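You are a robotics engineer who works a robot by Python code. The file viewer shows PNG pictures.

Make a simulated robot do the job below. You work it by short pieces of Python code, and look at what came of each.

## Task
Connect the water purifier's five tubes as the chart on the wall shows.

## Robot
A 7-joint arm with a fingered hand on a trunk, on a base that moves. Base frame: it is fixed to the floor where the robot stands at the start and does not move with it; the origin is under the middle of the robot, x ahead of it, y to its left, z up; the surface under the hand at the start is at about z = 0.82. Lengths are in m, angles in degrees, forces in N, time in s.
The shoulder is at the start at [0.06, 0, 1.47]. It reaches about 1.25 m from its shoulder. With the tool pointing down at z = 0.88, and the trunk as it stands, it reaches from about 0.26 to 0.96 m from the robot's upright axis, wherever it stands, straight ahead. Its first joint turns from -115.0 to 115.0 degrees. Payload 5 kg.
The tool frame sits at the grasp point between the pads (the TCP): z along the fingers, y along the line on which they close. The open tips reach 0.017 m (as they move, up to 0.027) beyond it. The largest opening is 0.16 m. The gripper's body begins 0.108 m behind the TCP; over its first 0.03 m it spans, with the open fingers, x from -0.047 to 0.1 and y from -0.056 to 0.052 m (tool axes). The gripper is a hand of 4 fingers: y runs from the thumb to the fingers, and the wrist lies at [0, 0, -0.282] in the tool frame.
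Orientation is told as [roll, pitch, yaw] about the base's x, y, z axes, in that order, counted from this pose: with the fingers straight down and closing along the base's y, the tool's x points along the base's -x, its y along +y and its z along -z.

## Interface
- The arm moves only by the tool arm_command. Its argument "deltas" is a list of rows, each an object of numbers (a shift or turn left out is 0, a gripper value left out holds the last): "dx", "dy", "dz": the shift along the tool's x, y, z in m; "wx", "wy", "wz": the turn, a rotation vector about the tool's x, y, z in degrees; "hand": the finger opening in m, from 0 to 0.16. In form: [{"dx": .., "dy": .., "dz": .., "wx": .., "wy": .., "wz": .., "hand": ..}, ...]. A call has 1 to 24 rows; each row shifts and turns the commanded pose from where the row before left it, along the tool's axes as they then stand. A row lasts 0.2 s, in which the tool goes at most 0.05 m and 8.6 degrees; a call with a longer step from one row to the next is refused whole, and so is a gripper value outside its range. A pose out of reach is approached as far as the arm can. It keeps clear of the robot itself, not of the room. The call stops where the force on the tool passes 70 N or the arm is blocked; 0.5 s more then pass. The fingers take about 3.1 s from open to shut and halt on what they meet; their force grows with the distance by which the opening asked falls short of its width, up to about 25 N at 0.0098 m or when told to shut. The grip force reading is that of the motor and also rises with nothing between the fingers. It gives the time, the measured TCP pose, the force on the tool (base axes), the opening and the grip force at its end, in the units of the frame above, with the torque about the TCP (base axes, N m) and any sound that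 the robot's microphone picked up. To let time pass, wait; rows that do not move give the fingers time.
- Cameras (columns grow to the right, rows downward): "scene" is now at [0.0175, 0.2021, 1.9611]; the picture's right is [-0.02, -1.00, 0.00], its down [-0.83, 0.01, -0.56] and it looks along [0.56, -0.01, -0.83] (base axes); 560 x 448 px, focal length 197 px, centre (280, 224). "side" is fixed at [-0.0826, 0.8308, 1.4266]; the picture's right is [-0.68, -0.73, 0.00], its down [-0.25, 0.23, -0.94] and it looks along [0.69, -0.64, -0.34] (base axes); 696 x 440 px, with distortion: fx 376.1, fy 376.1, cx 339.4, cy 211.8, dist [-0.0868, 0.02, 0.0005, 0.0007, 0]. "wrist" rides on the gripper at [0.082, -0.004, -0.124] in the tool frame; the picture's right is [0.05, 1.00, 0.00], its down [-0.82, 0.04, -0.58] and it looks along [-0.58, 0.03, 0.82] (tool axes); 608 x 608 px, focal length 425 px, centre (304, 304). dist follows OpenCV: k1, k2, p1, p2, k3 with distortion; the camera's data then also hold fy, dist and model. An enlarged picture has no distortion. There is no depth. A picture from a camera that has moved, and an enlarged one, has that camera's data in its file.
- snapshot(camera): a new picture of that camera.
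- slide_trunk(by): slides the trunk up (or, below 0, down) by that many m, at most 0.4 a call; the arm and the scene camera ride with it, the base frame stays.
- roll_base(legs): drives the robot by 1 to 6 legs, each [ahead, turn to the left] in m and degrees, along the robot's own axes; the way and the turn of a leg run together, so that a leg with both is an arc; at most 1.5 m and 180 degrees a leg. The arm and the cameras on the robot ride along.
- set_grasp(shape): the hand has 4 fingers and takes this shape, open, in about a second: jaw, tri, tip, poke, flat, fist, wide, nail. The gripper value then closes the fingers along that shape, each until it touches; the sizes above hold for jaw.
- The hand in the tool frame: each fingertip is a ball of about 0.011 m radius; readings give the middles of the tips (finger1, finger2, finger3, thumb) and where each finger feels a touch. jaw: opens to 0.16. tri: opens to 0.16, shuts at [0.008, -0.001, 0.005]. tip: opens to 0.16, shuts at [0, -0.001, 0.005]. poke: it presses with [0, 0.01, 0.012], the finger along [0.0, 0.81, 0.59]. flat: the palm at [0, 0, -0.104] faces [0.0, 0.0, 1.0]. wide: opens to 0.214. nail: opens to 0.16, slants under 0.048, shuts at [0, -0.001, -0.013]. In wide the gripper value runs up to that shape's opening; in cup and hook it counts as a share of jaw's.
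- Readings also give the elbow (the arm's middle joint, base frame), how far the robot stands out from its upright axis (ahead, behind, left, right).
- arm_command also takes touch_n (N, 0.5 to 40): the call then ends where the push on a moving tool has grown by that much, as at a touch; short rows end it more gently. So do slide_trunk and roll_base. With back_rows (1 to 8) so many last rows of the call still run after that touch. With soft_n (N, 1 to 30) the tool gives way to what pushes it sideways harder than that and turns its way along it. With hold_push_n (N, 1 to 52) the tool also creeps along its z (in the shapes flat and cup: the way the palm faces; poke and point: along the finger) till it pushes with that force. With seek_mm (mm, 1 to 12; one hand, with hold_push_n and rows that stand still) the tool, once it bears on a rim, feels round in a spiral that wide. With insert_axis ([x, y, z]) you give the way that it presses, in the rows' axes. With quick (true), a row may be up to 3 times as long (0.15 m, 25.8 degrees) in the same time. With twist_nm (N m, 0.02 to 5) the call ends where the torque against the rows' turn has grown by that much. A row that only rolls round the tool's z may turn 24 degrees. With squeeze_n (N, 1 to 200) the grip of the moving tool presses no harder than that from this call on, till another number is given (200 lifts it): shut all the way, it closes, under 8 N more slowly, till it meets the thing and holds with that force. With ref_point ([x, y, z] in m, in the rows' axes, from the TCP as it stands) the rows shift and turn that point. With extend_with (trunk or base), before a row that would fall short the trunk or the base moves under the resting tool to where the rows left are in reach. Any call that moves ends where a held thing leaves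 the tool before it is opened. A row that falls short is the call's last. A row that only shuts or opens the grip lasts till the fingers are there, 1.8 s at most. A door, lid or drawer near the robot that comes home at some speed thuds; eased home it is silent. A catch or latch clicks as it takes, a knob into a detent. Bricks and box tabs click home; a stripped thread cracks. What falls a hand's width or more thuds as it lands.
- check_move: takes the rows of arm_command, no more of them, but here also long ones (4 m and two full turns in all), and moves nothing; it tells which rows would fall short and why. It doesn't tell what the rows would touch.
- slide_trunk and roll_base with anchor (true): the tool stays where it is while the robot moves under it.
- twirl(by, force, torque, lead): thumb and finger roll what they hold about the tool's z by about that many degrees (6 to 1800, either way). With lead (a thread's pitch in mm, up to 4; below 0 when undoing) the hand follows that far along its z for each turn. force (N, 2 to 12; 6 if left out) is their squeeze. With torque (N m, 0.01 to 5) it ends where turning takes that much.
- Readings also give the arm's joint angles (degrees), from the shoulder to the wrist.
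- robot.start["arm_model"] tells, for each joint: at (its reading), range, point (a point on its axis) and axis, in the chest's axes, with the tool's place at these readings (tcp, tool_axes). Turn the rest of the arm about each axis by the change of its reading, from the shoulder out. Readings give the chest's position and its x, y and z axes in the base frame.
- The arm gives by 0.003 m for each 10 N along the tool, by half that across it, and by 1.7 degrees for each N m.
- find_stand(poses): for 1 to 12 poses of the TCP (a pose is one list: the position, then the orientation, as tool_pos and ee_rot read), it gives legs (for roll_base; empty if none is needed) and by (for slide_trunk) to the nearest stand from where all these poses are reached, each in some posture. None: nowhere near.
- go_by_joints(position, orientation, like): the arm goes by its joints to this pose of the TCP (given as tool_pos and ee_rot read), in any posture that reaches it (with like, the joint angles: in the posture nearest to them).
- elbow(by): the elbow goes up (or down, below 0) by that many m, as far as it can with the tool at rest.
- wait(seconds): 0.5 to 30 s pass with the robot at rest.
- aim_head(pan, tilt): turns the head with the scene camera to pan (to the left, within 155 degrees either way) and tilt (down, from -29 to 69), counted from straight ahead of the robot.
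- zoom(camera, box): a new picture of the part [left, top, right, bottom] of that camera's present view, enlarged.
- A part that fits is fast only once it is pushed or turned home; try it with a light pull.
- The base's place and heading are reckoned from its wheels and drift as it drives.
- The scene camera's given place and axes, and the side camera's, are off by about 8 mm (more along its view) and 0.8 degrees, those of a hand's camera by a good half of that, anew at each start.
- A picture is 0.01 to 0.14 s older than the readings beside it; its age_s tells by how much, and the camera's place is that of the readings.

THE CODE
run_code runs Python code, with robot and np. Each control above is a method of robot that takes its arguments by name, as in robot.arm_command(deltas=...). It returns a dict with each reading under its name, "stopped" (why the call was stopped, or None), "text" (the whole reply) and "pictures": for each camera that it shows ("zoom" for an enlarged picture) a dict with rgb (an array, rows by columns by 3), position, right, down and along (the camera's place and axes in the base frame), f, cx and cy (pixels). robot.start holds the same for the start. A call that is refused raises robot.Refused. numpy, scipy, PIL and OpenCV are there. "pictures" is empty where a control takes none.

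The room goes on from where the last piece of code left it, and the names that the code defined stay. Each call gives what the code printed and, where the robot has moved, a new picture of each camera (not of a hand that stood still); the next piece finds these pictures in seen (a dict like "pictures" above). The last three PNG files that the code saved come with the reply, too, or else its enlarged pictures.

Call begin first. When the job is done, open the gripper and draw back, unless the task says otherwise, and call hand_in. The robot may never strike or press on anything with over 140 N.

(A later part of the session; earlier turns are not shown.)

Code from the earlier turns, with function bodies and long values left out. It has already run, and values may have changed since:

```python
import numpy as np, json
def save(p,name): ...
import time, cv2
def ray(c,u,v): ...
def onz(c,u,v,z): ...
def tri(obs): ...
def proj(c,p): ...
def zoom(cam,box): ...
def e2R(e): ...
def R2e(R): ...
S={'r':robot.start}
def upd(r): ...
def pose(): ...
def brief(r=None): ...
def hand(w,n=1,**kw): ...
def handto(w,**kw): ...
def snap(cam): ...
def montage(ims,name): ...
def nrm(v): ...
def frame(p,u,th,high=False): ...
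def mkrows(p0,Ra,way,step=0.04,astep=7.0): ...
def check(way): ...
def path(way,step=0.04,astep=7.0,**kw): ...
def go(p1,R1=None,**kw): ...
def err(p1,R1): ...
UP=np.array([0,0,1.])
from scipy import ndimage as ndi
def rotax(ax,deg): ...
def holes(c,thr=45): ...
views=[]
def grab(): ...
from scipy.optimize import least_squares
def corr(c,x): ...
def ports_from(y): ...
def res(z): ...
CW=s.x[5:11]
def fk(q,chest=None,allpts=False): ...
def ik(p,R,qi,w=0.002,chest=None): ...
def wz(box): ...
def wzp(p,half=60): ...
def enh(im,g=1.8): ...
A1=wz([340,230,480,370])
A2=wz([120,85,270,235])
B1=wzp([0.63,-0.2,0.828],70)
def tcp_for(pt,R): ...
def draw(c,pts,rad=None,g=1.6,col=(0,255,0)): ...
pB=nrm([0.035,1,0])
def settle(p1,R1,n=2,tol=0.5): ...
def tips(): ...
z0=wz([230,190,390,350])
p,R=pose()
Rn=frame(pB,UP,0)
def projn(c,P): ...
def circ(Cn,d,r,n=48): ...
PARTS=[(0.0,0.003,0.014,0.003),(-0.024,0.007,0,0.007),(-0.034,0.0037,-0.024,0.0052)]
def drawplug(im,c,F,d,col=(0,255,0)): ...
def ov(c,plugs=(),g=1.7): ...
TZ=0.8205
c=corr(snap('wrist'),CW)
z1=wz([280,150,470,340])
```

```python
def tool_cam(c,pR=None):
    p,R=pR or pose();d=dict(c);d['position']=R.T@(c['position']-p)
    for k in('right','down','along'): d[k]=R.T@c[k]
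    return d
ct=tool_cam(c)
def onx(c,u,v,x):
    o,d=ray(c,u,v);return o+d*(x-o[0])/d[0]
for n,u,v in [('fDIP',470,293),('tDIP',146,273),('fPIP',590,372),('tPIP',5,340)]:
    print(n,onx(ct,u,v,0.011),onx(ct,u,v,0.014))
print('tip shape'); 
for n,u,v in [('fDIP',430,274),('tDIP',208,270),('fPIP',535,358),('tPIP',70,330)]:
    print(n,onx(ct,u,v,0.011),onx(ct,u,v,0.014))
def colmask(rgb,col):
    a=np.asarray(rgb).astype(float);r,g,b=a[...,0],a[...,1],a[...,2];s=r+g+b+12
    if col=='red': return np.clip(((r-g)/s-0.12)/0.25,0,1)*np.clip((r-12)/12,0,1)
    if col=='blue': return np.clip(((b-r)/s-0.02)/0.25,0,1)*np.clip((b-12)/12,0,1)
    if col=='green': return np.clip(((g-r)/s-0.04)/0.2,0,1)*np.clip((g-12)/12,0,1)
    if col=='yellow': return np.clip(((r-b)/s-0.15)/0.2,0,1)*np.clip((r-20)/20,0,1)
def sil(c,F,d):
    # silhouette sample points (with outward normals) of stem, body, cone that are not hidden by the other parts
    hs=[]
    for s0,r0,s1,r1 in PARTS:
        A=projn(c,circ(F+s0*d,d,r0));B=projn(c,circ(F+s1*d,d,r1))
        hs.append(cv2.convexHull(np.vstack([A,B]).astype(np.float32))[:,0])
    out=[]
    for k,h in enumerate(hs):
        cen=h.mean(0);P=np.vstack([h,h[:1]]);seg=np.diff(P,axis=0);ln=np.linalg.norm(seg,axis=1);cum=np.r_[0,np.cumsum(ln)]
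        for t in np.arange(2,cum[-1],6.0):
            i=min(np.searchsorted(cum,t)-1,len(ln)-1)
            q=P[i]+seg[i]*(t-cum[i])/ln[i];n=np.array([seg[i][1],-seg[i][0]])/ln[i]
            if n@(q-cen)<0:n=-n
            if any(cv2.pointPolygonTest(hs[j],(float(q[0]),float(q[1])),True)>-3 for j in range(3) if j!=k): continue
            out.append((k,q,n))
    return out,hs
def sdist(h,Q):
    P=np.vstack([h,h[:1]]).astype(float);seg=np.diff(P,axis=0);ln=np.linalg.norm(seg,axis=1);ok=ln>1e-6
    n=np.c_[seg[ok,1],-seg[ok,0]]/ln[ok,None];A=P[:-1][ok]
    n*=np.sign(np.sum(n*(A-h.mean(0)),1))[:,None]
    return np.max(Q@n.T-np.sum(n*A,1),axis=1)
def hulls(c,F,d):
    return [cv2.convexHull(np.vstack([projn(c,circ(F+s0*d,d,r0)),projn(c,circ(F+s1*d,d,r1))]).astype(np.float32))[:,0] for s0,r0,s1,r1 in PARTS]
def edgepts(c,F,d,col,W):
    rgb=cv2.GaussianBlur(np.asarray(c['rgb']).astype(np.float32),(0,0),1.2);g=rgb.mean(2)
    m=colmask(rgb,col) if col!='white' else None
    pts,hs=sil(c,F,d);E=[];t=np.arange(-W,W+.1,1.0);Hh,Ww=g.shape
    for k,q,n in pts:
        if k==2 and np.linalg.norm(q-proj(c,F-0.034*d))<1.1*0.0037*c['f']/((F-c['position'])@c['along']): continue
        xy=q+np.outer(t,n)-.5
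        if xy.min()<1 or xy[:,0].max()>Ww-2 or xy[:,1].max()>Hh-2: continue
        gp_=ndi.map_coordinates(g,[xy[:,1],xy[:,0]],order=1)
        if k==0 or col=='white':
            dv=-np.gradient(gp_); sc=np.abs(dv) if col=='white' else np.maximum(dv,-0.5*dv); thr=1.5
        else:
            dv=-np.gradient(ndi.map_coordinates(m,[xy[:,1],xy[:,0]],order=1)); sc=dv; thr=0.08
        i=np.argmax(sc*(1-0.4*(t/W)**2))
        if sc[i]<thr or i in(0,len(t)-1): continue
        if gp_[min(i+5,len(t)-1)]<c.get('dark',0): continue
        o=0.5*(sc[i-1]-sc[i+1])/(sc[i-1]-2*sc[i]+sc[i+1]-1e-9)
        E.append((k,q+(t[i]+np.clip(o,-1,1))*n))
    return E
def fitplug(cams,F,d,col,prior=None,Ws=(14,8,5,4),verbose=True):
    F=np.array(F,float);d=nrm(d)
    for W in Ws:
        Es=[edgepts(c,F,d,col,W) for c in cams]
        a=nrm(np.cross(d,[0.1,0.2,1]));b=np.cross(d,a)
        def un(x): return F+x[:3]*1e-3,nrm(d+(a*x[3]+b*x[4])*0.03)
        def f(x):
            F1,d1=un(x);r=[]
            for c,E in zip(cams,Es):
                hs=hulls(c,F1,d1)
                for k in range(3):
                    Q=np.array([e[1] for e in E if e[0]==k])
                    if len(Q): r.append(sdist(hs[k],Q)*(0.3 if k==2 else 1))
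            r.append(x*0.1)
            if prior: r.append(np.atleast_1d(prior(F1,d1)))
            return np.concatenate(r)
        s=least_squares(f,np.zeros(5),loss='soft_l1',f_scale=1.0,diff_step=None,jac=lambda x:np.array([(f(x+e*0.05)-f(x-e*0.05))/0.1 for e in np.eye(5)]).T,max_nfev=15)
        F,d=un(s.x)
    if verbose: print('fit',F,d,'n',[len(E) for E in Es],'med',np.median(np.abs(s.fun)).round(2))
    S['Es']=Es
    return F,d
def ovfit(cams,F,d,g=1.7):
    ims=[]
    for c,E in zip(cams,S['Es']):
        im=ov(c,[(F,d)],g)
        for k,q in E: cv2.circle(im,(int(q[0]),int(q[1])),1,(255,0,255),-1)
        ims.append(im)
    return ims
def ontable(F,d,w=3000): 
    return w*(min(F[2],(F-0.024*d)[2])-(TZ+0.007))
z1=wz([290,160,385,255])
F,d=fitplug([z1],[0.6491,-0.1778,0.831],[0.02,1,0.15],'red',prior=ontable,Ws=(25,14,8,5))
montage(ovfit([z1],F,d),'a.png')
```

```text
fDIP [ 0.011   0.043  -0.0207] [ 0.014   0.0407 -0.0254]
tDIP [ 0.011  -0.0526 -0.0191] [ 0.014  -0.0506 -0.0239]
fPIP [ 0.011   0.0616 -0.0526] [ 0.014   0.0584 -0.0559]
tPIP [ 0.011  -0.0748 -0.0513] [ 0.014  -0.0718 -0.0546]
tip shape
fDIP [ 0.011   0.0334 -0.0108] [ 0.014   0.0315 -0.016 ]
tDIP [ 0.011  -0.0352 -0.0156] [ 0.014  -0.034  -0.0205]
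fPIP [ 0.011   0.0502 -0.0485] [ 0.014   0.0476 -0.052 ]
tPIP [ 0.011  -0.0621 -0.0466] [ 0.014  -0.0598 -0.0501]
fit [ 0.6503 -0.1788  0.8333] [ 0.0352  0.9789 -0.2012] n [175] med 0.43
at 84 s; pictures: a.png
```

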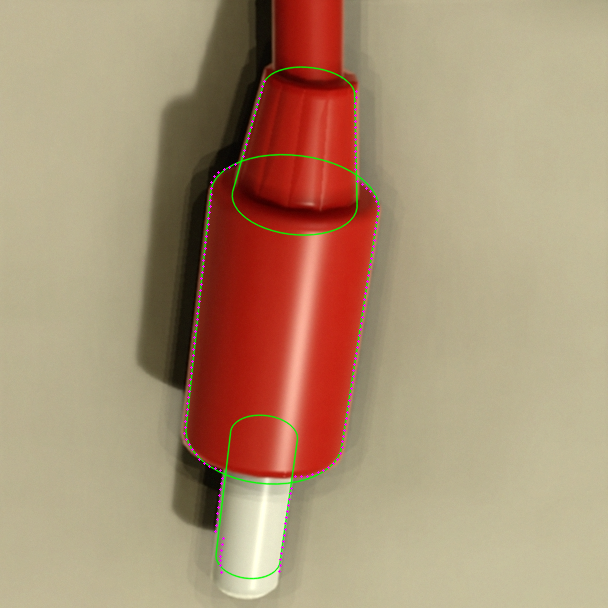

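```python
def setdims(rb,lb,rs,ls,rc1=0.0053,rc0=0.004):
    global PARTS
    PARTS=[(0.0,rs,ls,rs),(-lb,rb,0,rb),(-lb-0.010,rc0,-lb,rc1)]
dims=np.array([0.007,0.024,0.003,0.014]);setdims(*dims)
st=[(np.array([0.6257,-0.1859,0.8285]),nrm([0,1,0])),(np.array([0.6678,-0.1874,0.8323]),nrm([0.03,1,0.2]))]
cams=[A1,B1]
for W in (10,6,4):
    EE=[[edgepts(c,F,d,'red',W) for c in cams] for F,d in st]
    def un(x):
        o=[]
        for j,(F,d) in enumerate(st):
            y=x[5*j:5*j+5];o.append((F+y[:3]*1e-3,nrm(d+0.03*np.array([y[3],0,y[4]]))))
        return o,dims+x[10:14]*1e-3
    def f(x):
        o,dm=un(x);setdims(*dm);r=[]
        for (F1,d1),Es in zip(o,EE):
            for ci,(c,E) in enumerate(zip(cams,Es)):
                hs=hulls(c,F1,d1)
                for k in range(2):
                    Q=np.array([e[1] for e in E if e[0]==k])+(x[14:16] if ci else 0)*np.array([5,0])
                    r.append(sdist(hs[k],Q))
        return np.r_[np.concatenate(r),x*0.1]
    s=least_squares(f,np.zeros(16),loss='soft_l1',jac=lambda x:np.array([(f(x+e*0.05)-f(x-e*0.05))/0.1 for e in np.eye(16)]).T,max_nfev=15)
    st,dims=un(s.x);setdims(*dims);print(st,dims,s.x[14:],np.median(np.abs(s.fun)))
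montage([ov(A1,st),ov(B1,st)],'a.png')
```

```text
[(array([ 0.6254, -0.1877,  0.8295]), array([ 0.0209,  0.9998, -0.001 ])), (array([ 0.6674, -0.1886,  0.8333]), array([0.057 , 0.9785, 0.198 ]))] [0.0072 0.0235 0.0032 0.0145] [-2.12  0.  ] 0.6147713015814134
[(array([ 0.6254, -0.1877,  0.8294]), array([ 0.02  ,  0.9998, -0.0012])), (array([ 0.6676, -0.1883,  0.8329]), array([0.0585, 0.9793, 0.1935]))] [0.0072 0.0235 0.0032 0.0145] [-1.0511  0.    ] 0.5740408845452976
[(array([ 0.6255, -0.1876,  0.8292]), array([ 0.0197,  0.9998, -0.0001])), (array([ 0.668 , -0.1882,  0.8323]), array([0.0628, 0.9801, 0.1883]))] [0.0072 0.0234 0.0032 0.0144] [0.3371 0.    ] 0.5879168954132865
at 84 s; pictures: a.png
```

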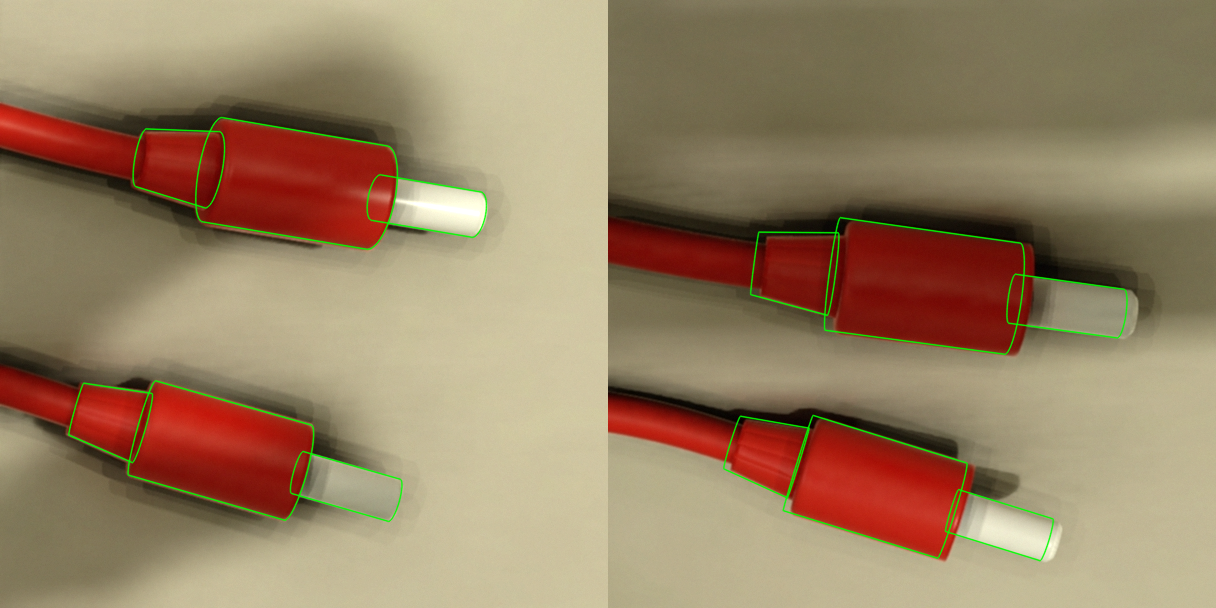

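```python
setdims(0.0072,0.0236,0.0032,0.0145)
TZ=0.8212
def ontable(F,d,w=3000): 
    return w*(min(F[2],(F-0.024*d)[2])-(TZ+0.0072))
F,d=fitplug([z1],[0.6491,-0.1778,0.832],[0.02,1,0.18],'red',Ws=(25,14,8,5))
i1=ovfit([z1],F,d)
Fb,db=fitplug([A2],[0.571,-0.344,0.828],[-1,0.04,0],'blue',Ws=(14,8,5))
i2=ovfit([A2],Fb,db)
Fb,db=fitplug([A2],[0.5716,-0.307,0.828],[-1,0.1,0],'blue',Ws=(14,8,5))
drawplug(i2[0],A2,Fb,db)
montage(i1+i2,'a.png')
```

```text
fit [ 0.6501 -0.1763  0.8294] [ 0.0586  0.9978 -0.0295] n [187] med 0.39
fit [ 0.57   -0.3431  0.8304] [-0.9984  0.0508  0.0235] n [145] med 0.17
fit [ 0.5701 -0.3058  0.8366] [-0.9836  0.1305  0.1247] n [140] med 0.28
at 84 s; pictures: a.png
```

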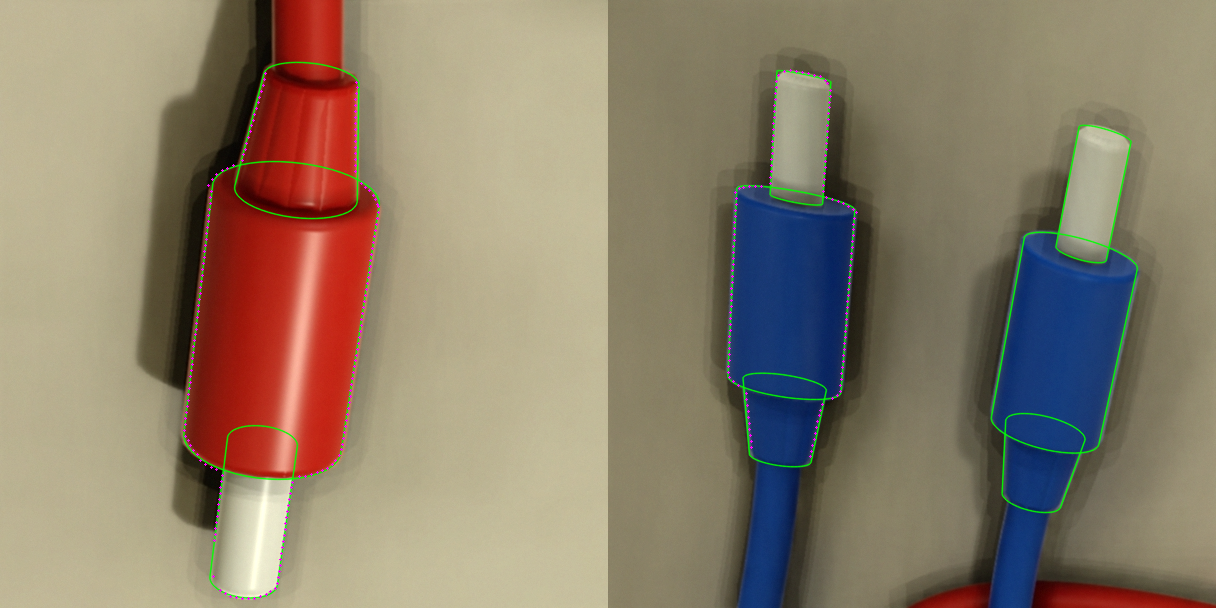

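```python
PINS={'tip':np.array([0.0,-0.0005,0.005]),'nail':np.array([0.0,-0.001,-0.013])}
def tcp_for(pt,R): return np.array(pt)-R@PINS[S['r']['shape']]
def pinch():
    p,R=pose(); return p+R@PINS[S['r']['shape']]
pB=nrm([d[0],d[1],0]); gp=F-0.016*d
Rg=rotax(pB,4.5)@frame(pB,UP,20)
p1=tcp_for([gp[0],gp[1],0.846],Rg)
r=handto(0.023)
path([(p1+[0,0,0.03],Rg),(p1,Rg)]); print(settle(p1,Rg))
r=go(p1+[0,0,-0.018],Rg,step=0.002,touch_n=2.5); tips(); print(pinch())
p,R=pose(); ft=np.array(S['r']['fingertips']); print([p+R@f for f in ft])
z0=wz([220,200,400,380])
montage([ov(z0,[(F,d)])],'a.png')
```

```text
(array([-1.221 ,  0.0747,  0.0001]), array([-0.1647,  0.0029,  0.1987]))
STOPPED stopped in row 9: the force on the tool changed by as much as was asked; the commanded pose now lies on the row's line, as far along as the tool got
w 0.0235 ff 0.0 F [0.2, 0.8, 0.9] tips [0.0, 0.0221, -0.0122] [0.0003, -0.025, -0.0146] touch [None, None, None, [0.0077, -0.0251, -0.0023]] stop stopped in row 9: the force on the tool changed by as much as was asked; the commanded pose now lies on the row's line, as far along as the tool got None
[ 0.6501 -0.1925  0.835 ]
[array([ 0.5224, -0.215 ,  0.8357]), array([ 0.6271, -0.191 ,  0.836 ]), array([ 0.5276, -0.1588,  0.858 ]), array([ 0.6741, -0.1946,  0.8345])]
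at 89 s; pictures: scene, wrist, side, a.png
```

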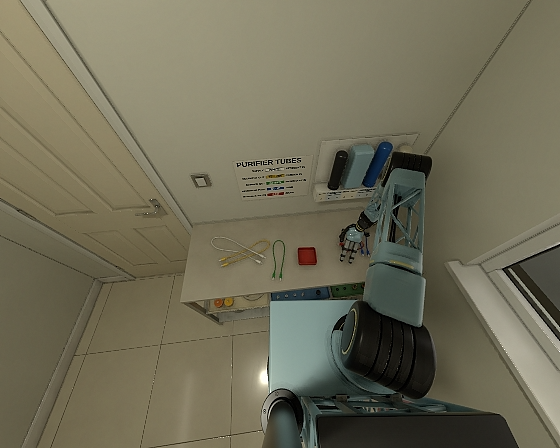

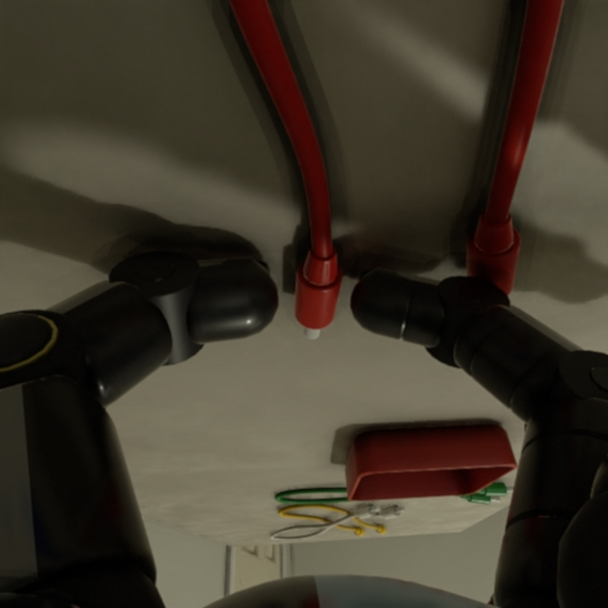

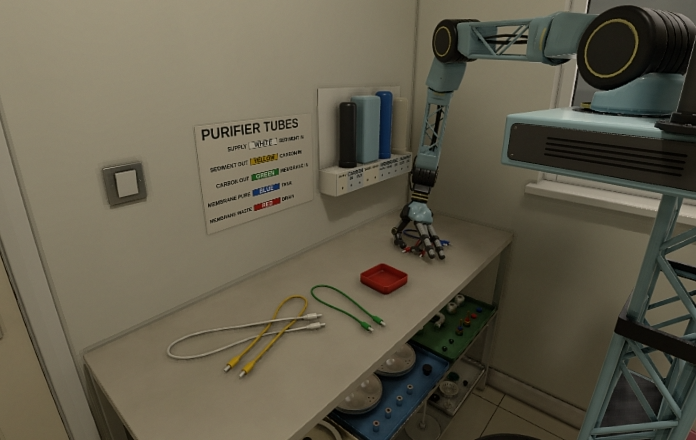

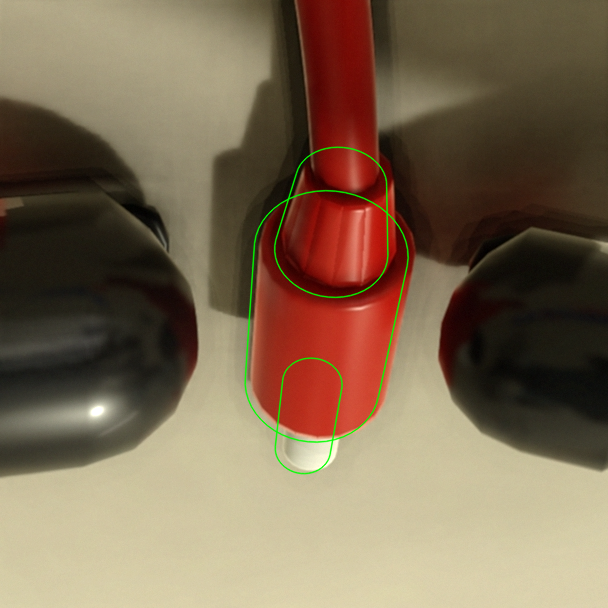

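```python
r=hand(0.0,squeeze_n=5); tips()
r=hand(0.0); tips(); print(pinch())
z0=wz([220,200,400,380])
montage([ov(z0,[(F,d)])],'a.png')
```

```text
w 0.0085 ff 5.0 F [-0.4, 0.3, 2.2] tips [0.0004, 0.0128, -0.0118] [-0.0001, -0.0187, -0.0139] touch [[0.0332, 0.1144, 0.0014], [0.0008, 0.0049, -0.009], None, [0.0007, -0.0083, -0.0097]] stop None None
w 0.0079 ff 5.4 F [-2.0, -0.3, 4.1] tips [0.0004, 0.0128, -0.0118] [-0.0001, -0.0187, -0.0139] touch [[0.0331, 0.1121, 0.0015], [0.0006, 0.0047, -0.0082], None, [0.0008, -0.0083, -0.0089]] stop None None
[ 0.6492 -0.1931  0.8355]
at 91 s; pictures: scene, wrist, side, a.png
```

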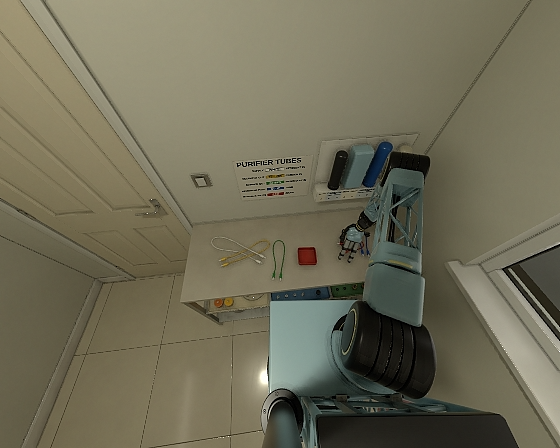

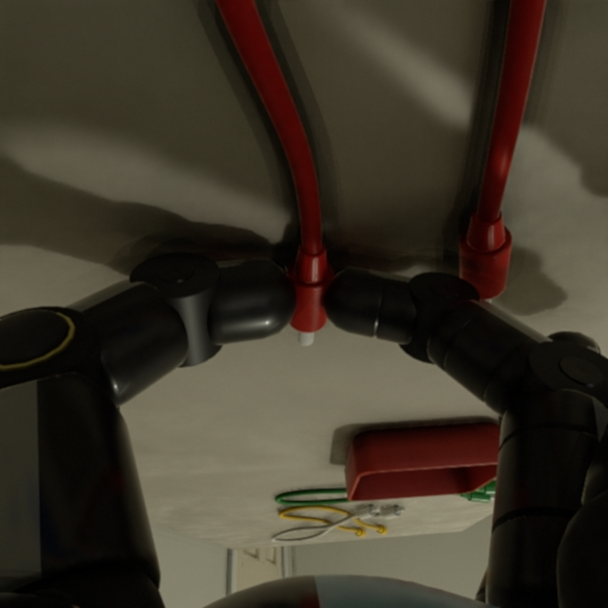

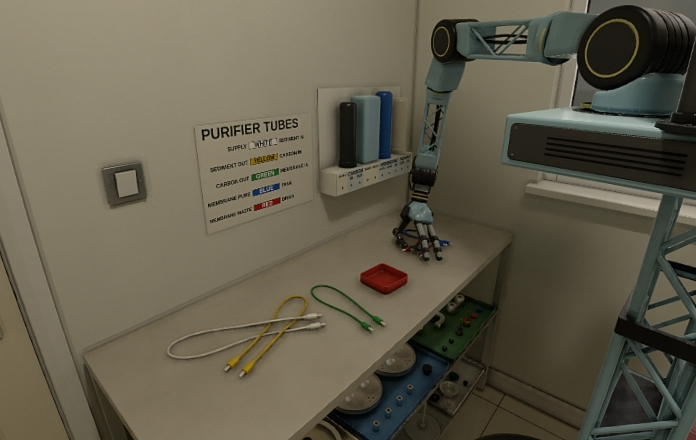

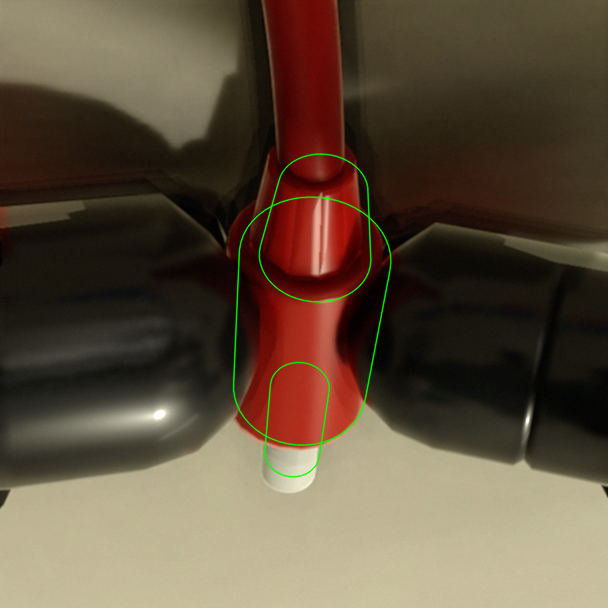

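```python
def inhand(col,F0=None,d0=None,box=(235,215,385,365),Ws=(20,12,7,5),show=True):
    z=wz(box); zt=tool_cam(z); zt['dark']=0
    F0=S['Ft'] if F0 is None else F0; d0=S['dt'] if d0 is None else d0
    ft=np.array(S['r']['fingertips']); zt['occ']=[(ft[1],0.0112),(ft[3],0.0132)]
    Ft,dt=fitplug([zt],F0,d0,col,Ws=Ws,verbose=False)
    S['Ft'],S['dt']=Ft,dt; pn=PINS[S['r']['shape']]
    s=(Ft-pn)@dt; off=(Ft-s*dt)-pn
    print('inhand F',Ft,'d',dt,'theta %.1f yaw %.1f'%(np.degrees(np.arctan2(dt[2],abs(dt[0]))),np.degrees(np.arcsin(dt[1]))),'front %.1f'%(s*1000),'off',off*1000,'n',len(S['Es'][0]))
    return ovfit([zt],Ft,dt)[0]
_edge0=edgepts
def edgepts(c,F,d,col,W):
    E=_edge0(c,F,d,col,W)
    if 'occ' in c:
        keep=[]
        for k,q in E:
            ok=True
            for P,rad in c['occ']:
                sg=np.sign(P[1]); a=proj(c,P); b=proj(c,P+np.array([0,sg*0.03,-0.012])); rr=rad*c['f']/((P-c['position'])@c['along'])+4
                t=np.clip((q-a)@(b-a)/((b-a)@(b-a)),0,1)
                if np.linalg.norm(q-a-t*(b-a))<rr: ok=False
            if ok: keep.append((k,q))
        E=keep
    return E
p,R=pose(); S['Ft']=R.T@(F-p); S['dt']=R.T@d
i0=inhand('red')
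r=go(p+[0,0,0.03],R,step=0.005); tips()
i1=inhand('red')
upd(robot.wait(seconds=3)); tips()
i2=inhand('red')
montage([i0,i1,i2],'a.png')
```

```text
inhand F [-0.013  -0.0021 -0.0036] d [-0.9636  0.0103  0.2671] theta 15.5 yaw 0.6 front 15.1 off [ 1.4806 -1.2383  5.389 ] n 81
w 0.0078 ff 4.8 F [0.6, -0.7, 0.3] tips [0.0004, 0.0128, -0.0118] [-0.0001, -0.0187, -0.0139] touch [None, [0.0013, 0.0052, -0.0089], None, [0.0011, -0.0071, -0.0084]] stop None None
inhand F [-0.0157 -0.0044 -0.003 ] d [-0.9682  0.0106  0.2498] theta 14.5 yaw 0.6 front 17.7 off [ 1.408  -3.6187  5.6112] n 83
w 0.0078 ff 5.3 F [0.0, -0.2, 0.1] tips [0.0004, 0.0128, -0.0118] [-0.0001, -0.0187, -0.0139] touch [None, [0.0012, 0.0046, -0.0097], None, [0.0009, -0.0087, -0.0098]] stop None None
inhand F [-0.016  -0.0043 -0.0033] d [-0.9693  0.0104  0.2458] theta 14.2 yaw 0.6 front 17.8 off [ 1.3084 -3.4621  5.3061] n 85
at 96 s; pictures: scene, wrist, side, a.png
```

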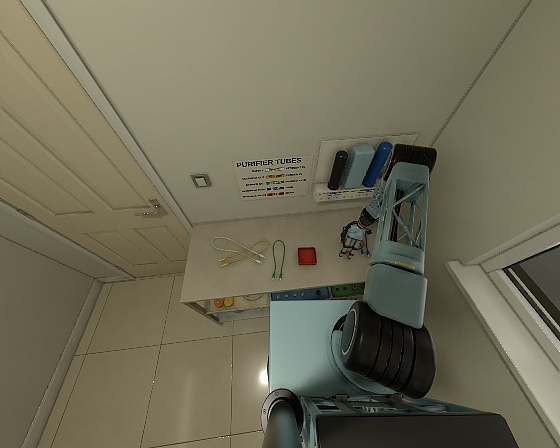

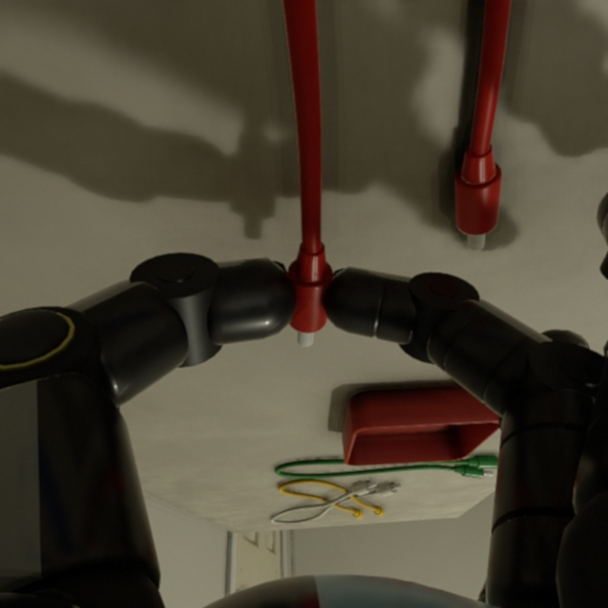

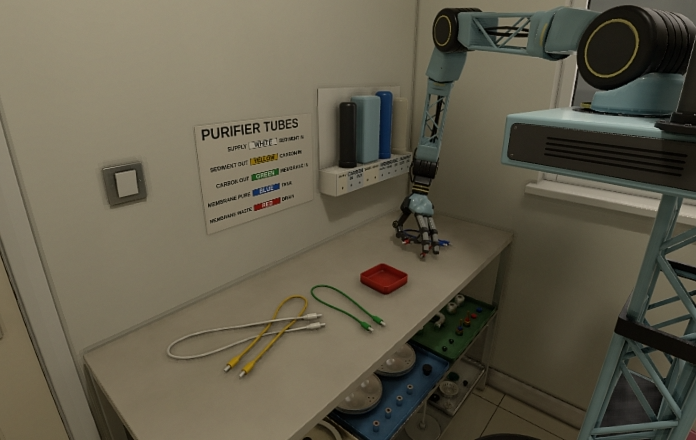

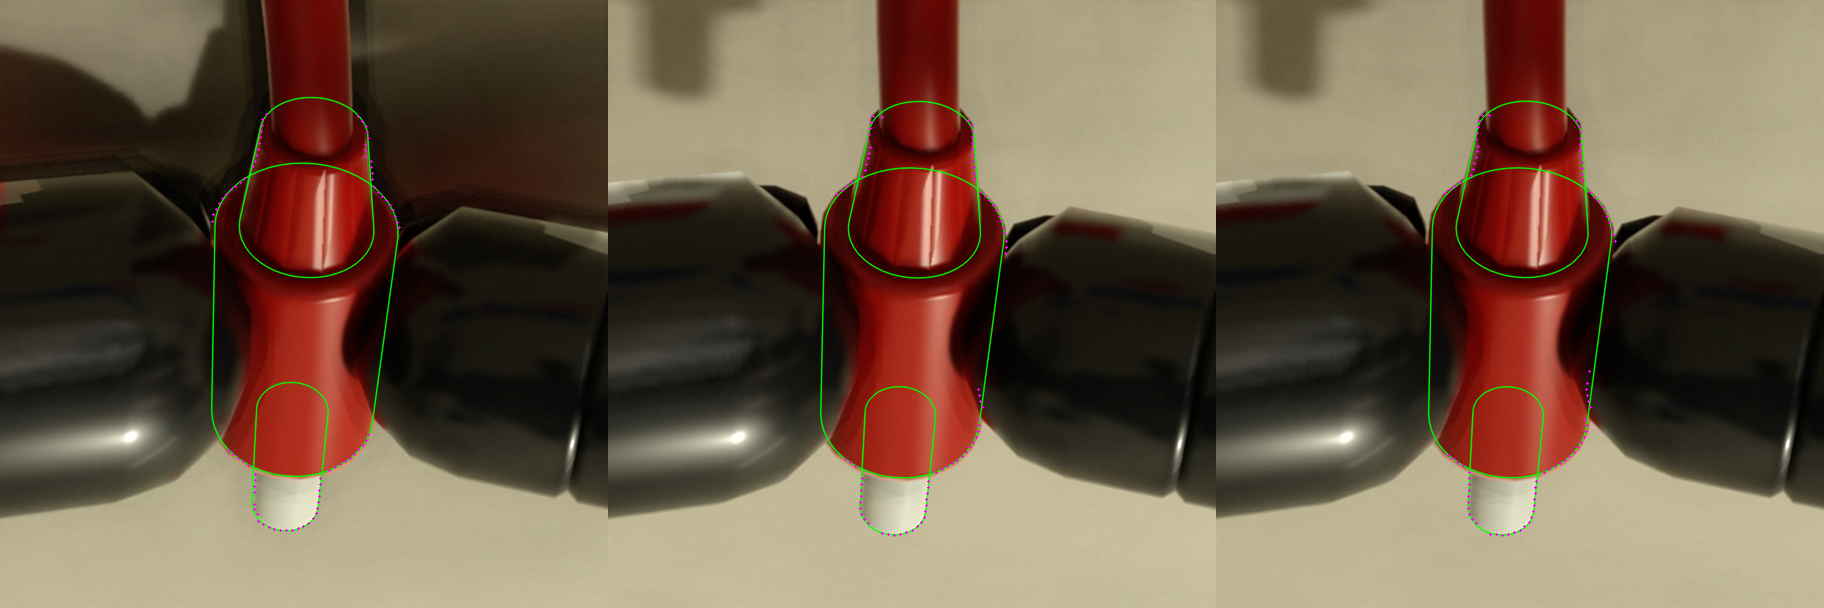

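```python
T=[tool_cam(v,v['tool']) for v in views]
print(np.array([t['position'] for t in T])); print(np.array([t['along'] for t in T]).std(0),np.array([t['right'] for t in T]).std(0))
CT={k:np.mean([t[k] for t in T],0) for k in('position','right','down','along')}
CTc=corr(CT,CW); print(CTc)
def tool_cam(c,pR=None):
    d=dict(c); d.update({k:CTc[k] for k in('position','right','down','along')}); return d
def pose_from_cam(c):
    M=np.column_stack([c['right'],c['down'],c['along']]);Mt=np.column_stack([CTc['right'],CTc['down'],CTc['along']])
    R=M@Mt.T; return c['position']-R@CTc['position'],R
i0=inhand('red'); print(pose()[0],pose_from_cam(wz([200,200,400,400]))[0])
r=hand(0.0,squeeze_n=12); r=hand(0.0); tips()
i1=inhand('red')
r=hand(0.0,squeeze_n=20); r=hand(0.0); upd(robot.wait(seconds=2)); tips()
i2=inhand('red')
montage([i0,i1,i2],'a.png')
```

```text
[[ 0.0813 -0.0051 -0.1242]
 [ 0.0824 -0.0055 -0.1246]
 [ 0.0807 -0.0036 -0.1247]
 [ 0.0816 -0.0044 -0.1241]
 [ 0.0827 -0.0055 -0.1242]
 [ 0.081  -0.0047 -0.1242]
 [ 0.0821 -0.0042 -0.1242]
 [ 0.0823 -0.004  -0.1243]
 [ 0.0828 -0.0061 -0.1232]
 [ 0.0798 -0.004  -0.1236]]
[0.001  0.0019 0.0007] [0.0014 0.     0.0018]
{'position': array([ 0.078 , -0.0094, -0.1267]), 'right': array([0.0566, 0.9984, 0.0085]), 'down': array([-0.8164,  0.0512, -0.5753]), 'along': array([-0.5748,  0.0256,  0.8179])}
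inhand F [-0.0154 -0.0041 -0.002 ] d [-0.9684  0.0104  0.2491] theta 14.4 yaw 0.6 front 17.7 off [ 1.6667 -3.2365  6.6159] n 87
[ 0.6474 -0.1895  0.8509] [ 0.6478 -0.1898  0.8525]
w 0.0069 ff 11.6 F [0.2, 0.2, -0.3] tips [0.0004, 0.0128, -0.0118] [-0.0001, -0.0187, -0.0139] touch [None, [-0.0015, 0.005, -0.0076], None, [-0.0008, -0.0078, -0.0085]] stop None None
inhand F [-0.0154 -0.0042 -0.0025] d [-0.9705  0.      0.2412] theta 14.0 yaw 0.0 front 17.4 off [ 1.5721 -3.1631  6.3242] n 84
w 0.0053 ff 9.2 F [1.1, -0.5, -0.8] tips [0.0007, 0.013, -0.0114] [-0.0002, -0.0173, -0.0141] touch [None, [-0.0006, 0.0051, -0.0065], None, [0.0004, -0.0072, -0.0073]] stop None None
inhand F [-0.0155 -0.004  -0.0018] d [-0.9727 -0.0009  0.232 ] theta 13.4 yaw -0.1 front 17.7 off [ 1.701  -3.0084  7.1202] n 82
at 100 s; pictures: scene, wrist, side, a.png
```

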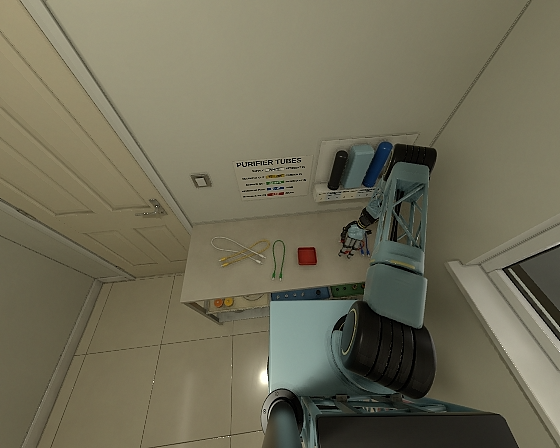

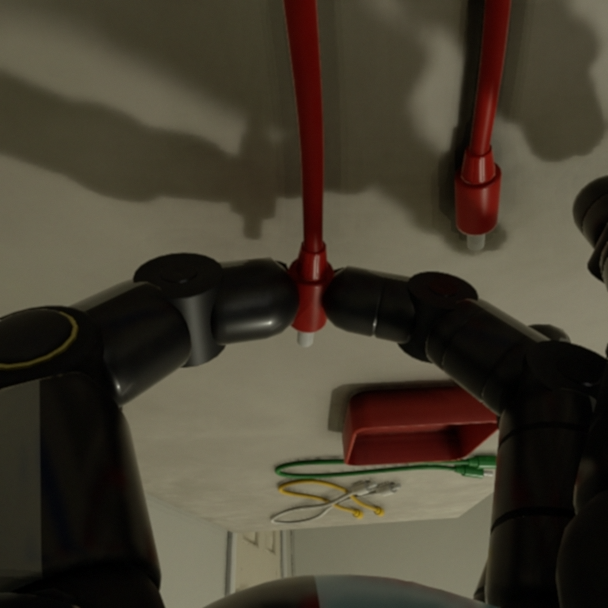

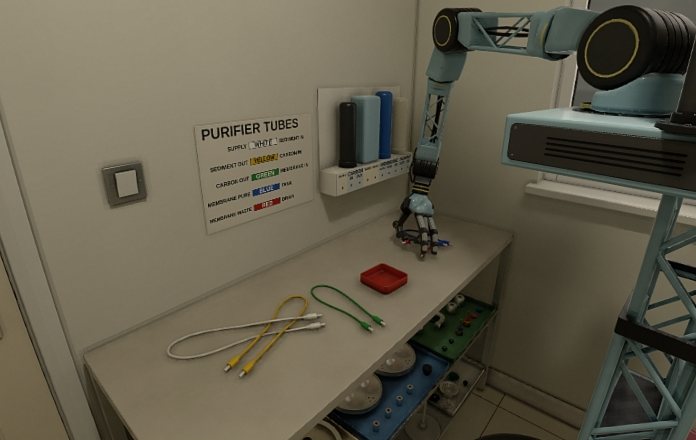

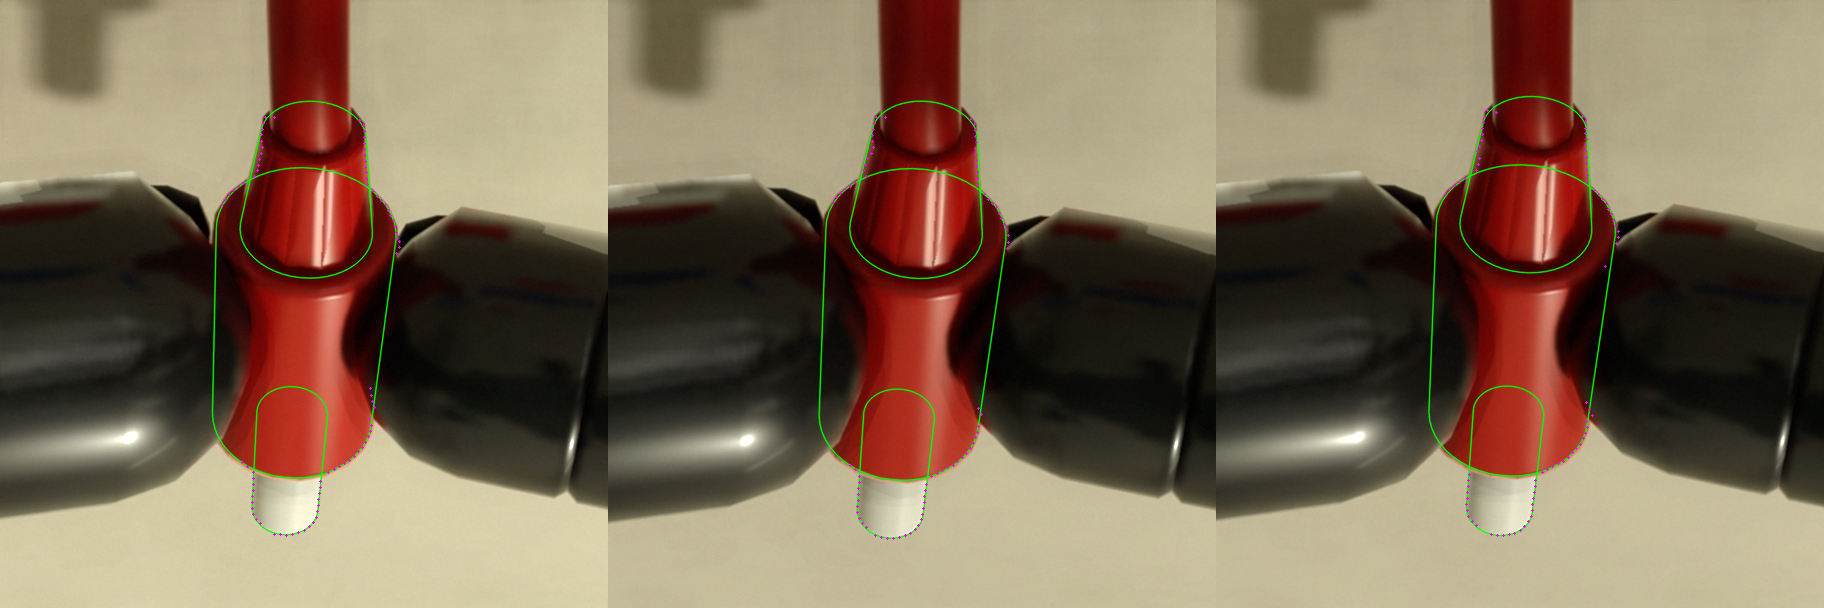

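```python
r=hand(0.0,squeeze_n=8); print(r['fingertips'])
p,R=pose()
R1=frame(pB,UP,15)
r=path([([0.645,-0.20,0.92],R1),([0.64,-0.24,1.00],R1)],step=0.012); tips(); brief()
i0=inhand('red')
montage([i0,enh(zoom('side',[370,130,500,270])['rgb'])],'a.png')
```

```text
[[0.03, 0.095, 0.0033], [0.0007, 0.013, -0.0114], [-0.0299, 0.0946, 0.0041], [-0.0002, -0.0173, -0.0141]]
w 0.0055 ff 3.2 F [-0.4, -1.3, -0.6] tips [0.0001, 0.0129, -0.0123] [-0.0005, -0.0167, -0.013] touch [None, [-0.0054, 0.0043, -0.0017], None, [-0.0046, -0.0092, -0.0027]] stop None None
t 104.2 pos [0.6387, -0.2391, 1.0022] rot [0.0, -15.0, 86.5] F [-0.4, -1.3, -0.6] T [0.03, 0.0, 0.0] w 0.0055 ff 3.2 stop None
   q [23.0, 59.1, -7.1, 100.5, -141.5, -32.7, -58.3] elbow [0.4747, -0.183, 1.6877]
inhand F [-0.0136 -0.0043 -0.0076] d [-0.5822  0.0203 -0.8128] theta -54.4 yaw 1.2 front 3.4 off [-11.5823  -3.4094   8.212 ] n 103
at 105 s; pictures: scene, wrist, side, a.png
```

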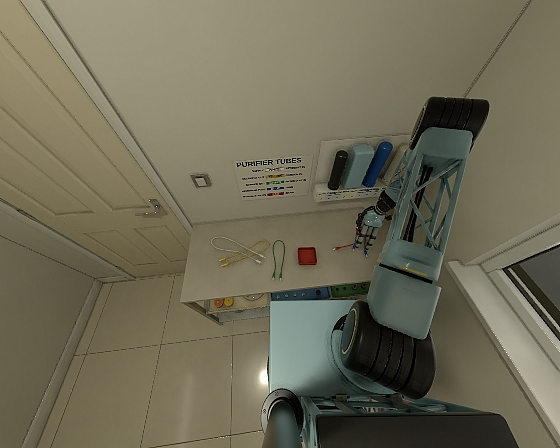

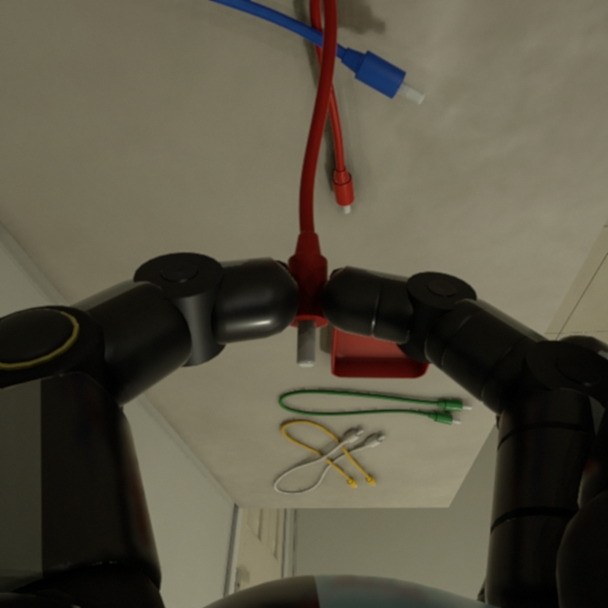

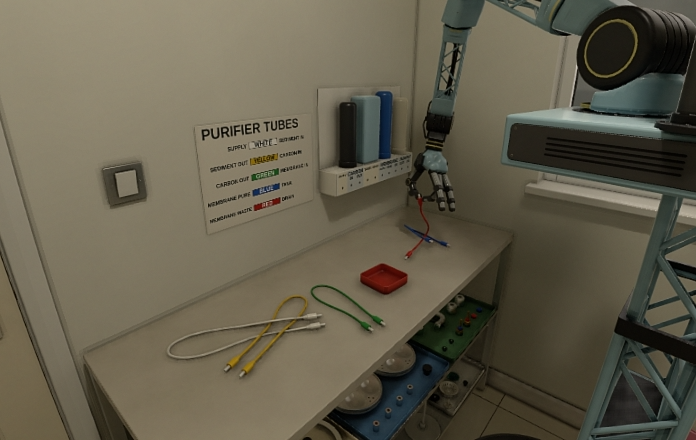

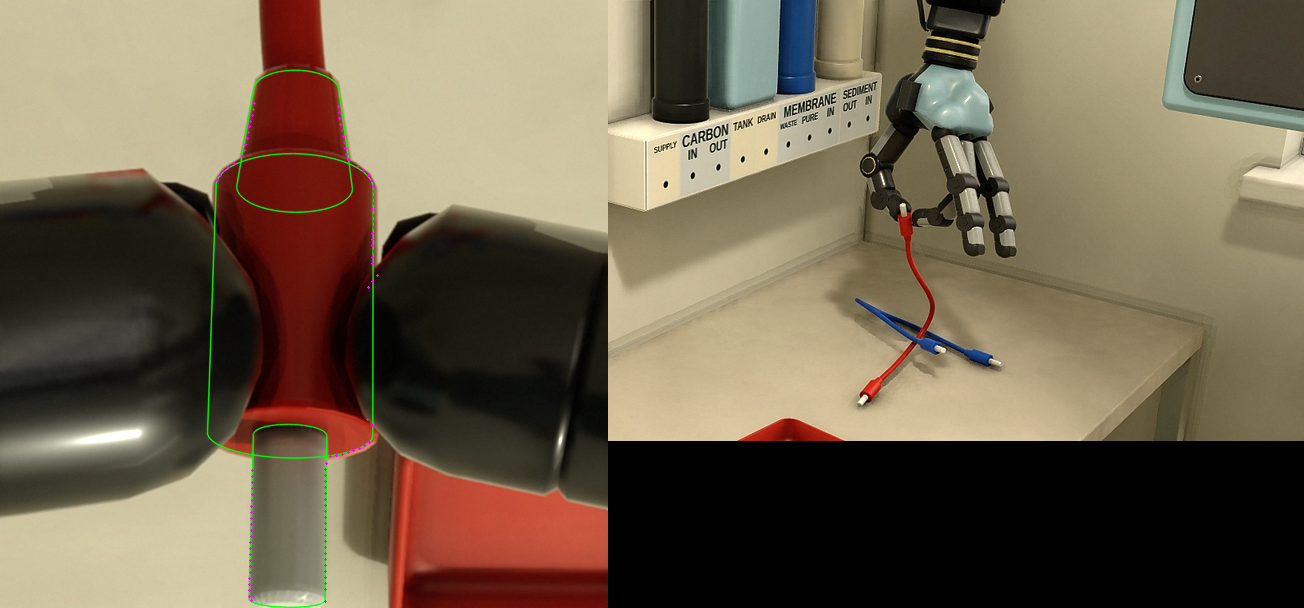

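```python
p,R=pose()
r=path([([0.56,-0.24,0.985],R),([0.50,-0.22,0.93],R)],step=0.015); tips(); print(r['fingertips'])
montage([enh(wz([235,215,385,365])['rgb']),enh(zoom('side',[370,150,500,290])['rgb'])],'a.png')
```

```text
w 0.0055 ff 3.8 F [-0.3, -0.1, 0.5] tips [0.0001, 0.0129, -0.0108] [-0.0005, -0.0167, -0.013] touch [None, [-0.0055, 0.0047, -0.0019], None, [-0.0048, -0.0093, -0.0007]] stop None None
[[0.0296, 0.1072, -0.0024], [0.0001, 0.0129, -0.0108], [-0.0298, 0.1071, -0.0013], [-0.0005, -0.0167, -0.013]]
at 108 s; pictures: scene, wrist, side, a.png
```

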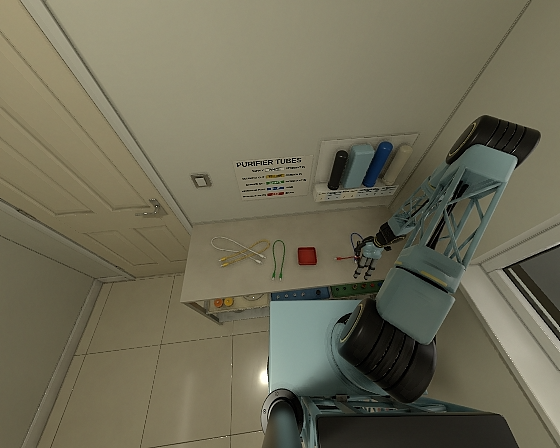

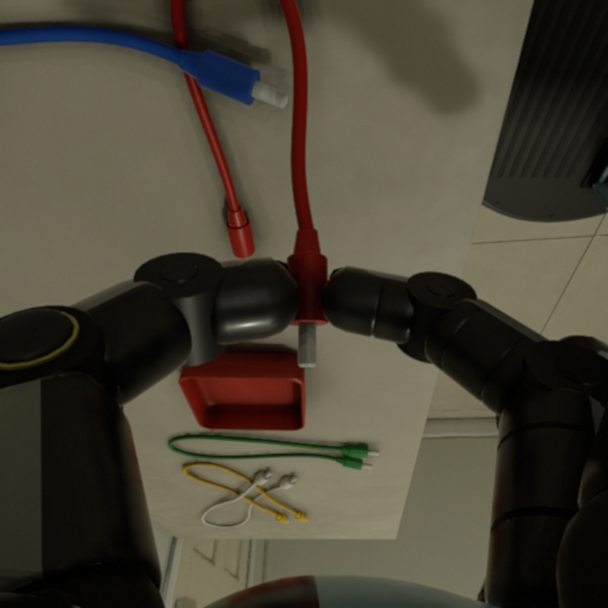

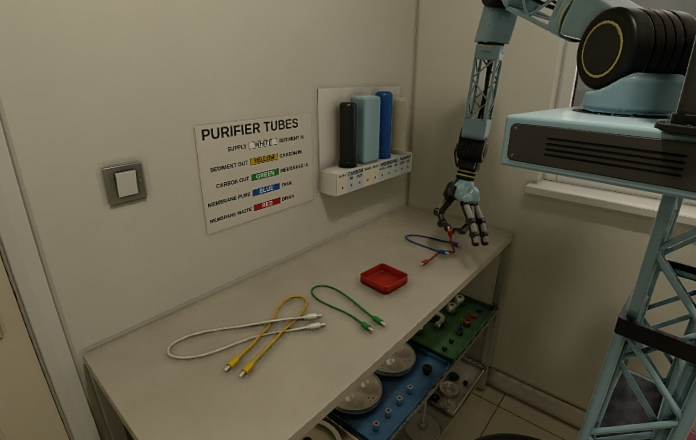

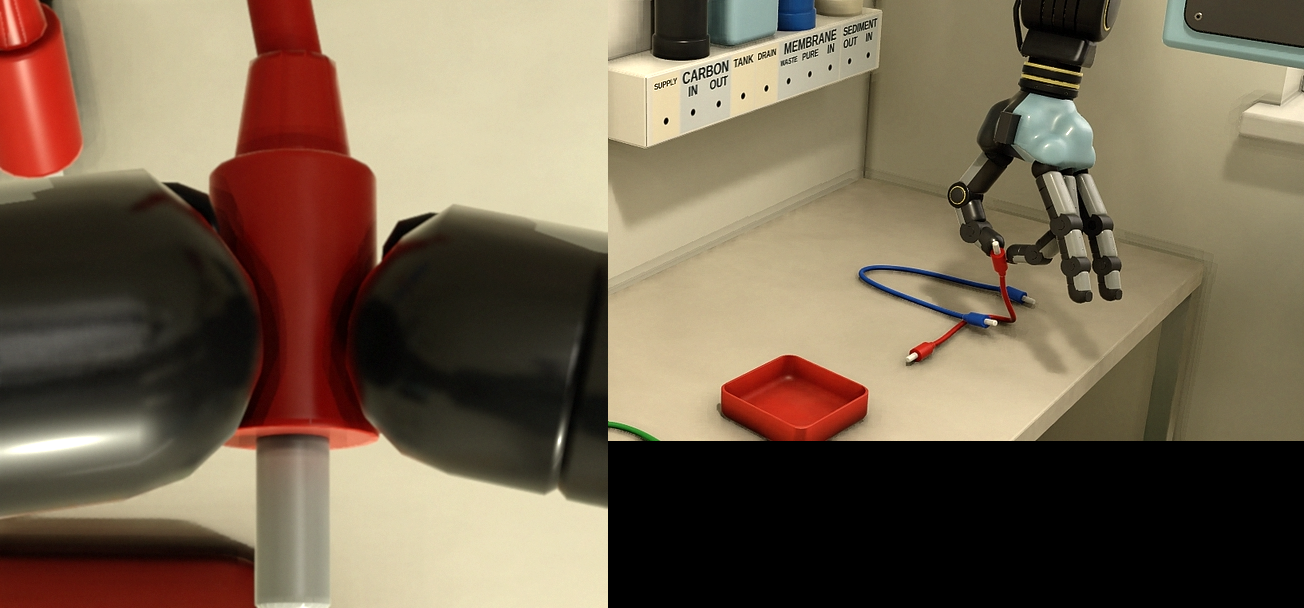

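```python
p,R=pose()
R1=rotax(pB,3)@frame(pB,UP,0)
r=path([([0.49,-0.17,0.88],R1),([0.49,-0.13,0.85],R1)],step=0.015); tips(); print(r['fingertips'])
montage([enh(wz([235,215,385,365])['rgb']),enh(zoom('side',[370,180,500,320])['rgb'])],'a.png')
```

```text
STOPPED stopped in row 7: the held thing left the tool; the commanded pose is now the measured one
w 0.0001 ff 3.4 F [0.4, -0.7, -0.2] tips [0.0004, 0.0076, -0.0108] [0.0008, -0.0123, -0.0133] touch None stop stopped in row 7: the held thing left the tool; the commanded pose is now the measured one None
[[0.0293, 0.1235, -0.0143], [0.0004, 0.0076, -0.0108], [-0.03, 0.124, -0.0144], [0.0008, -0.0123, -0.0133]]
at 109 s; pictures: scene, wrist, side, a.png
```

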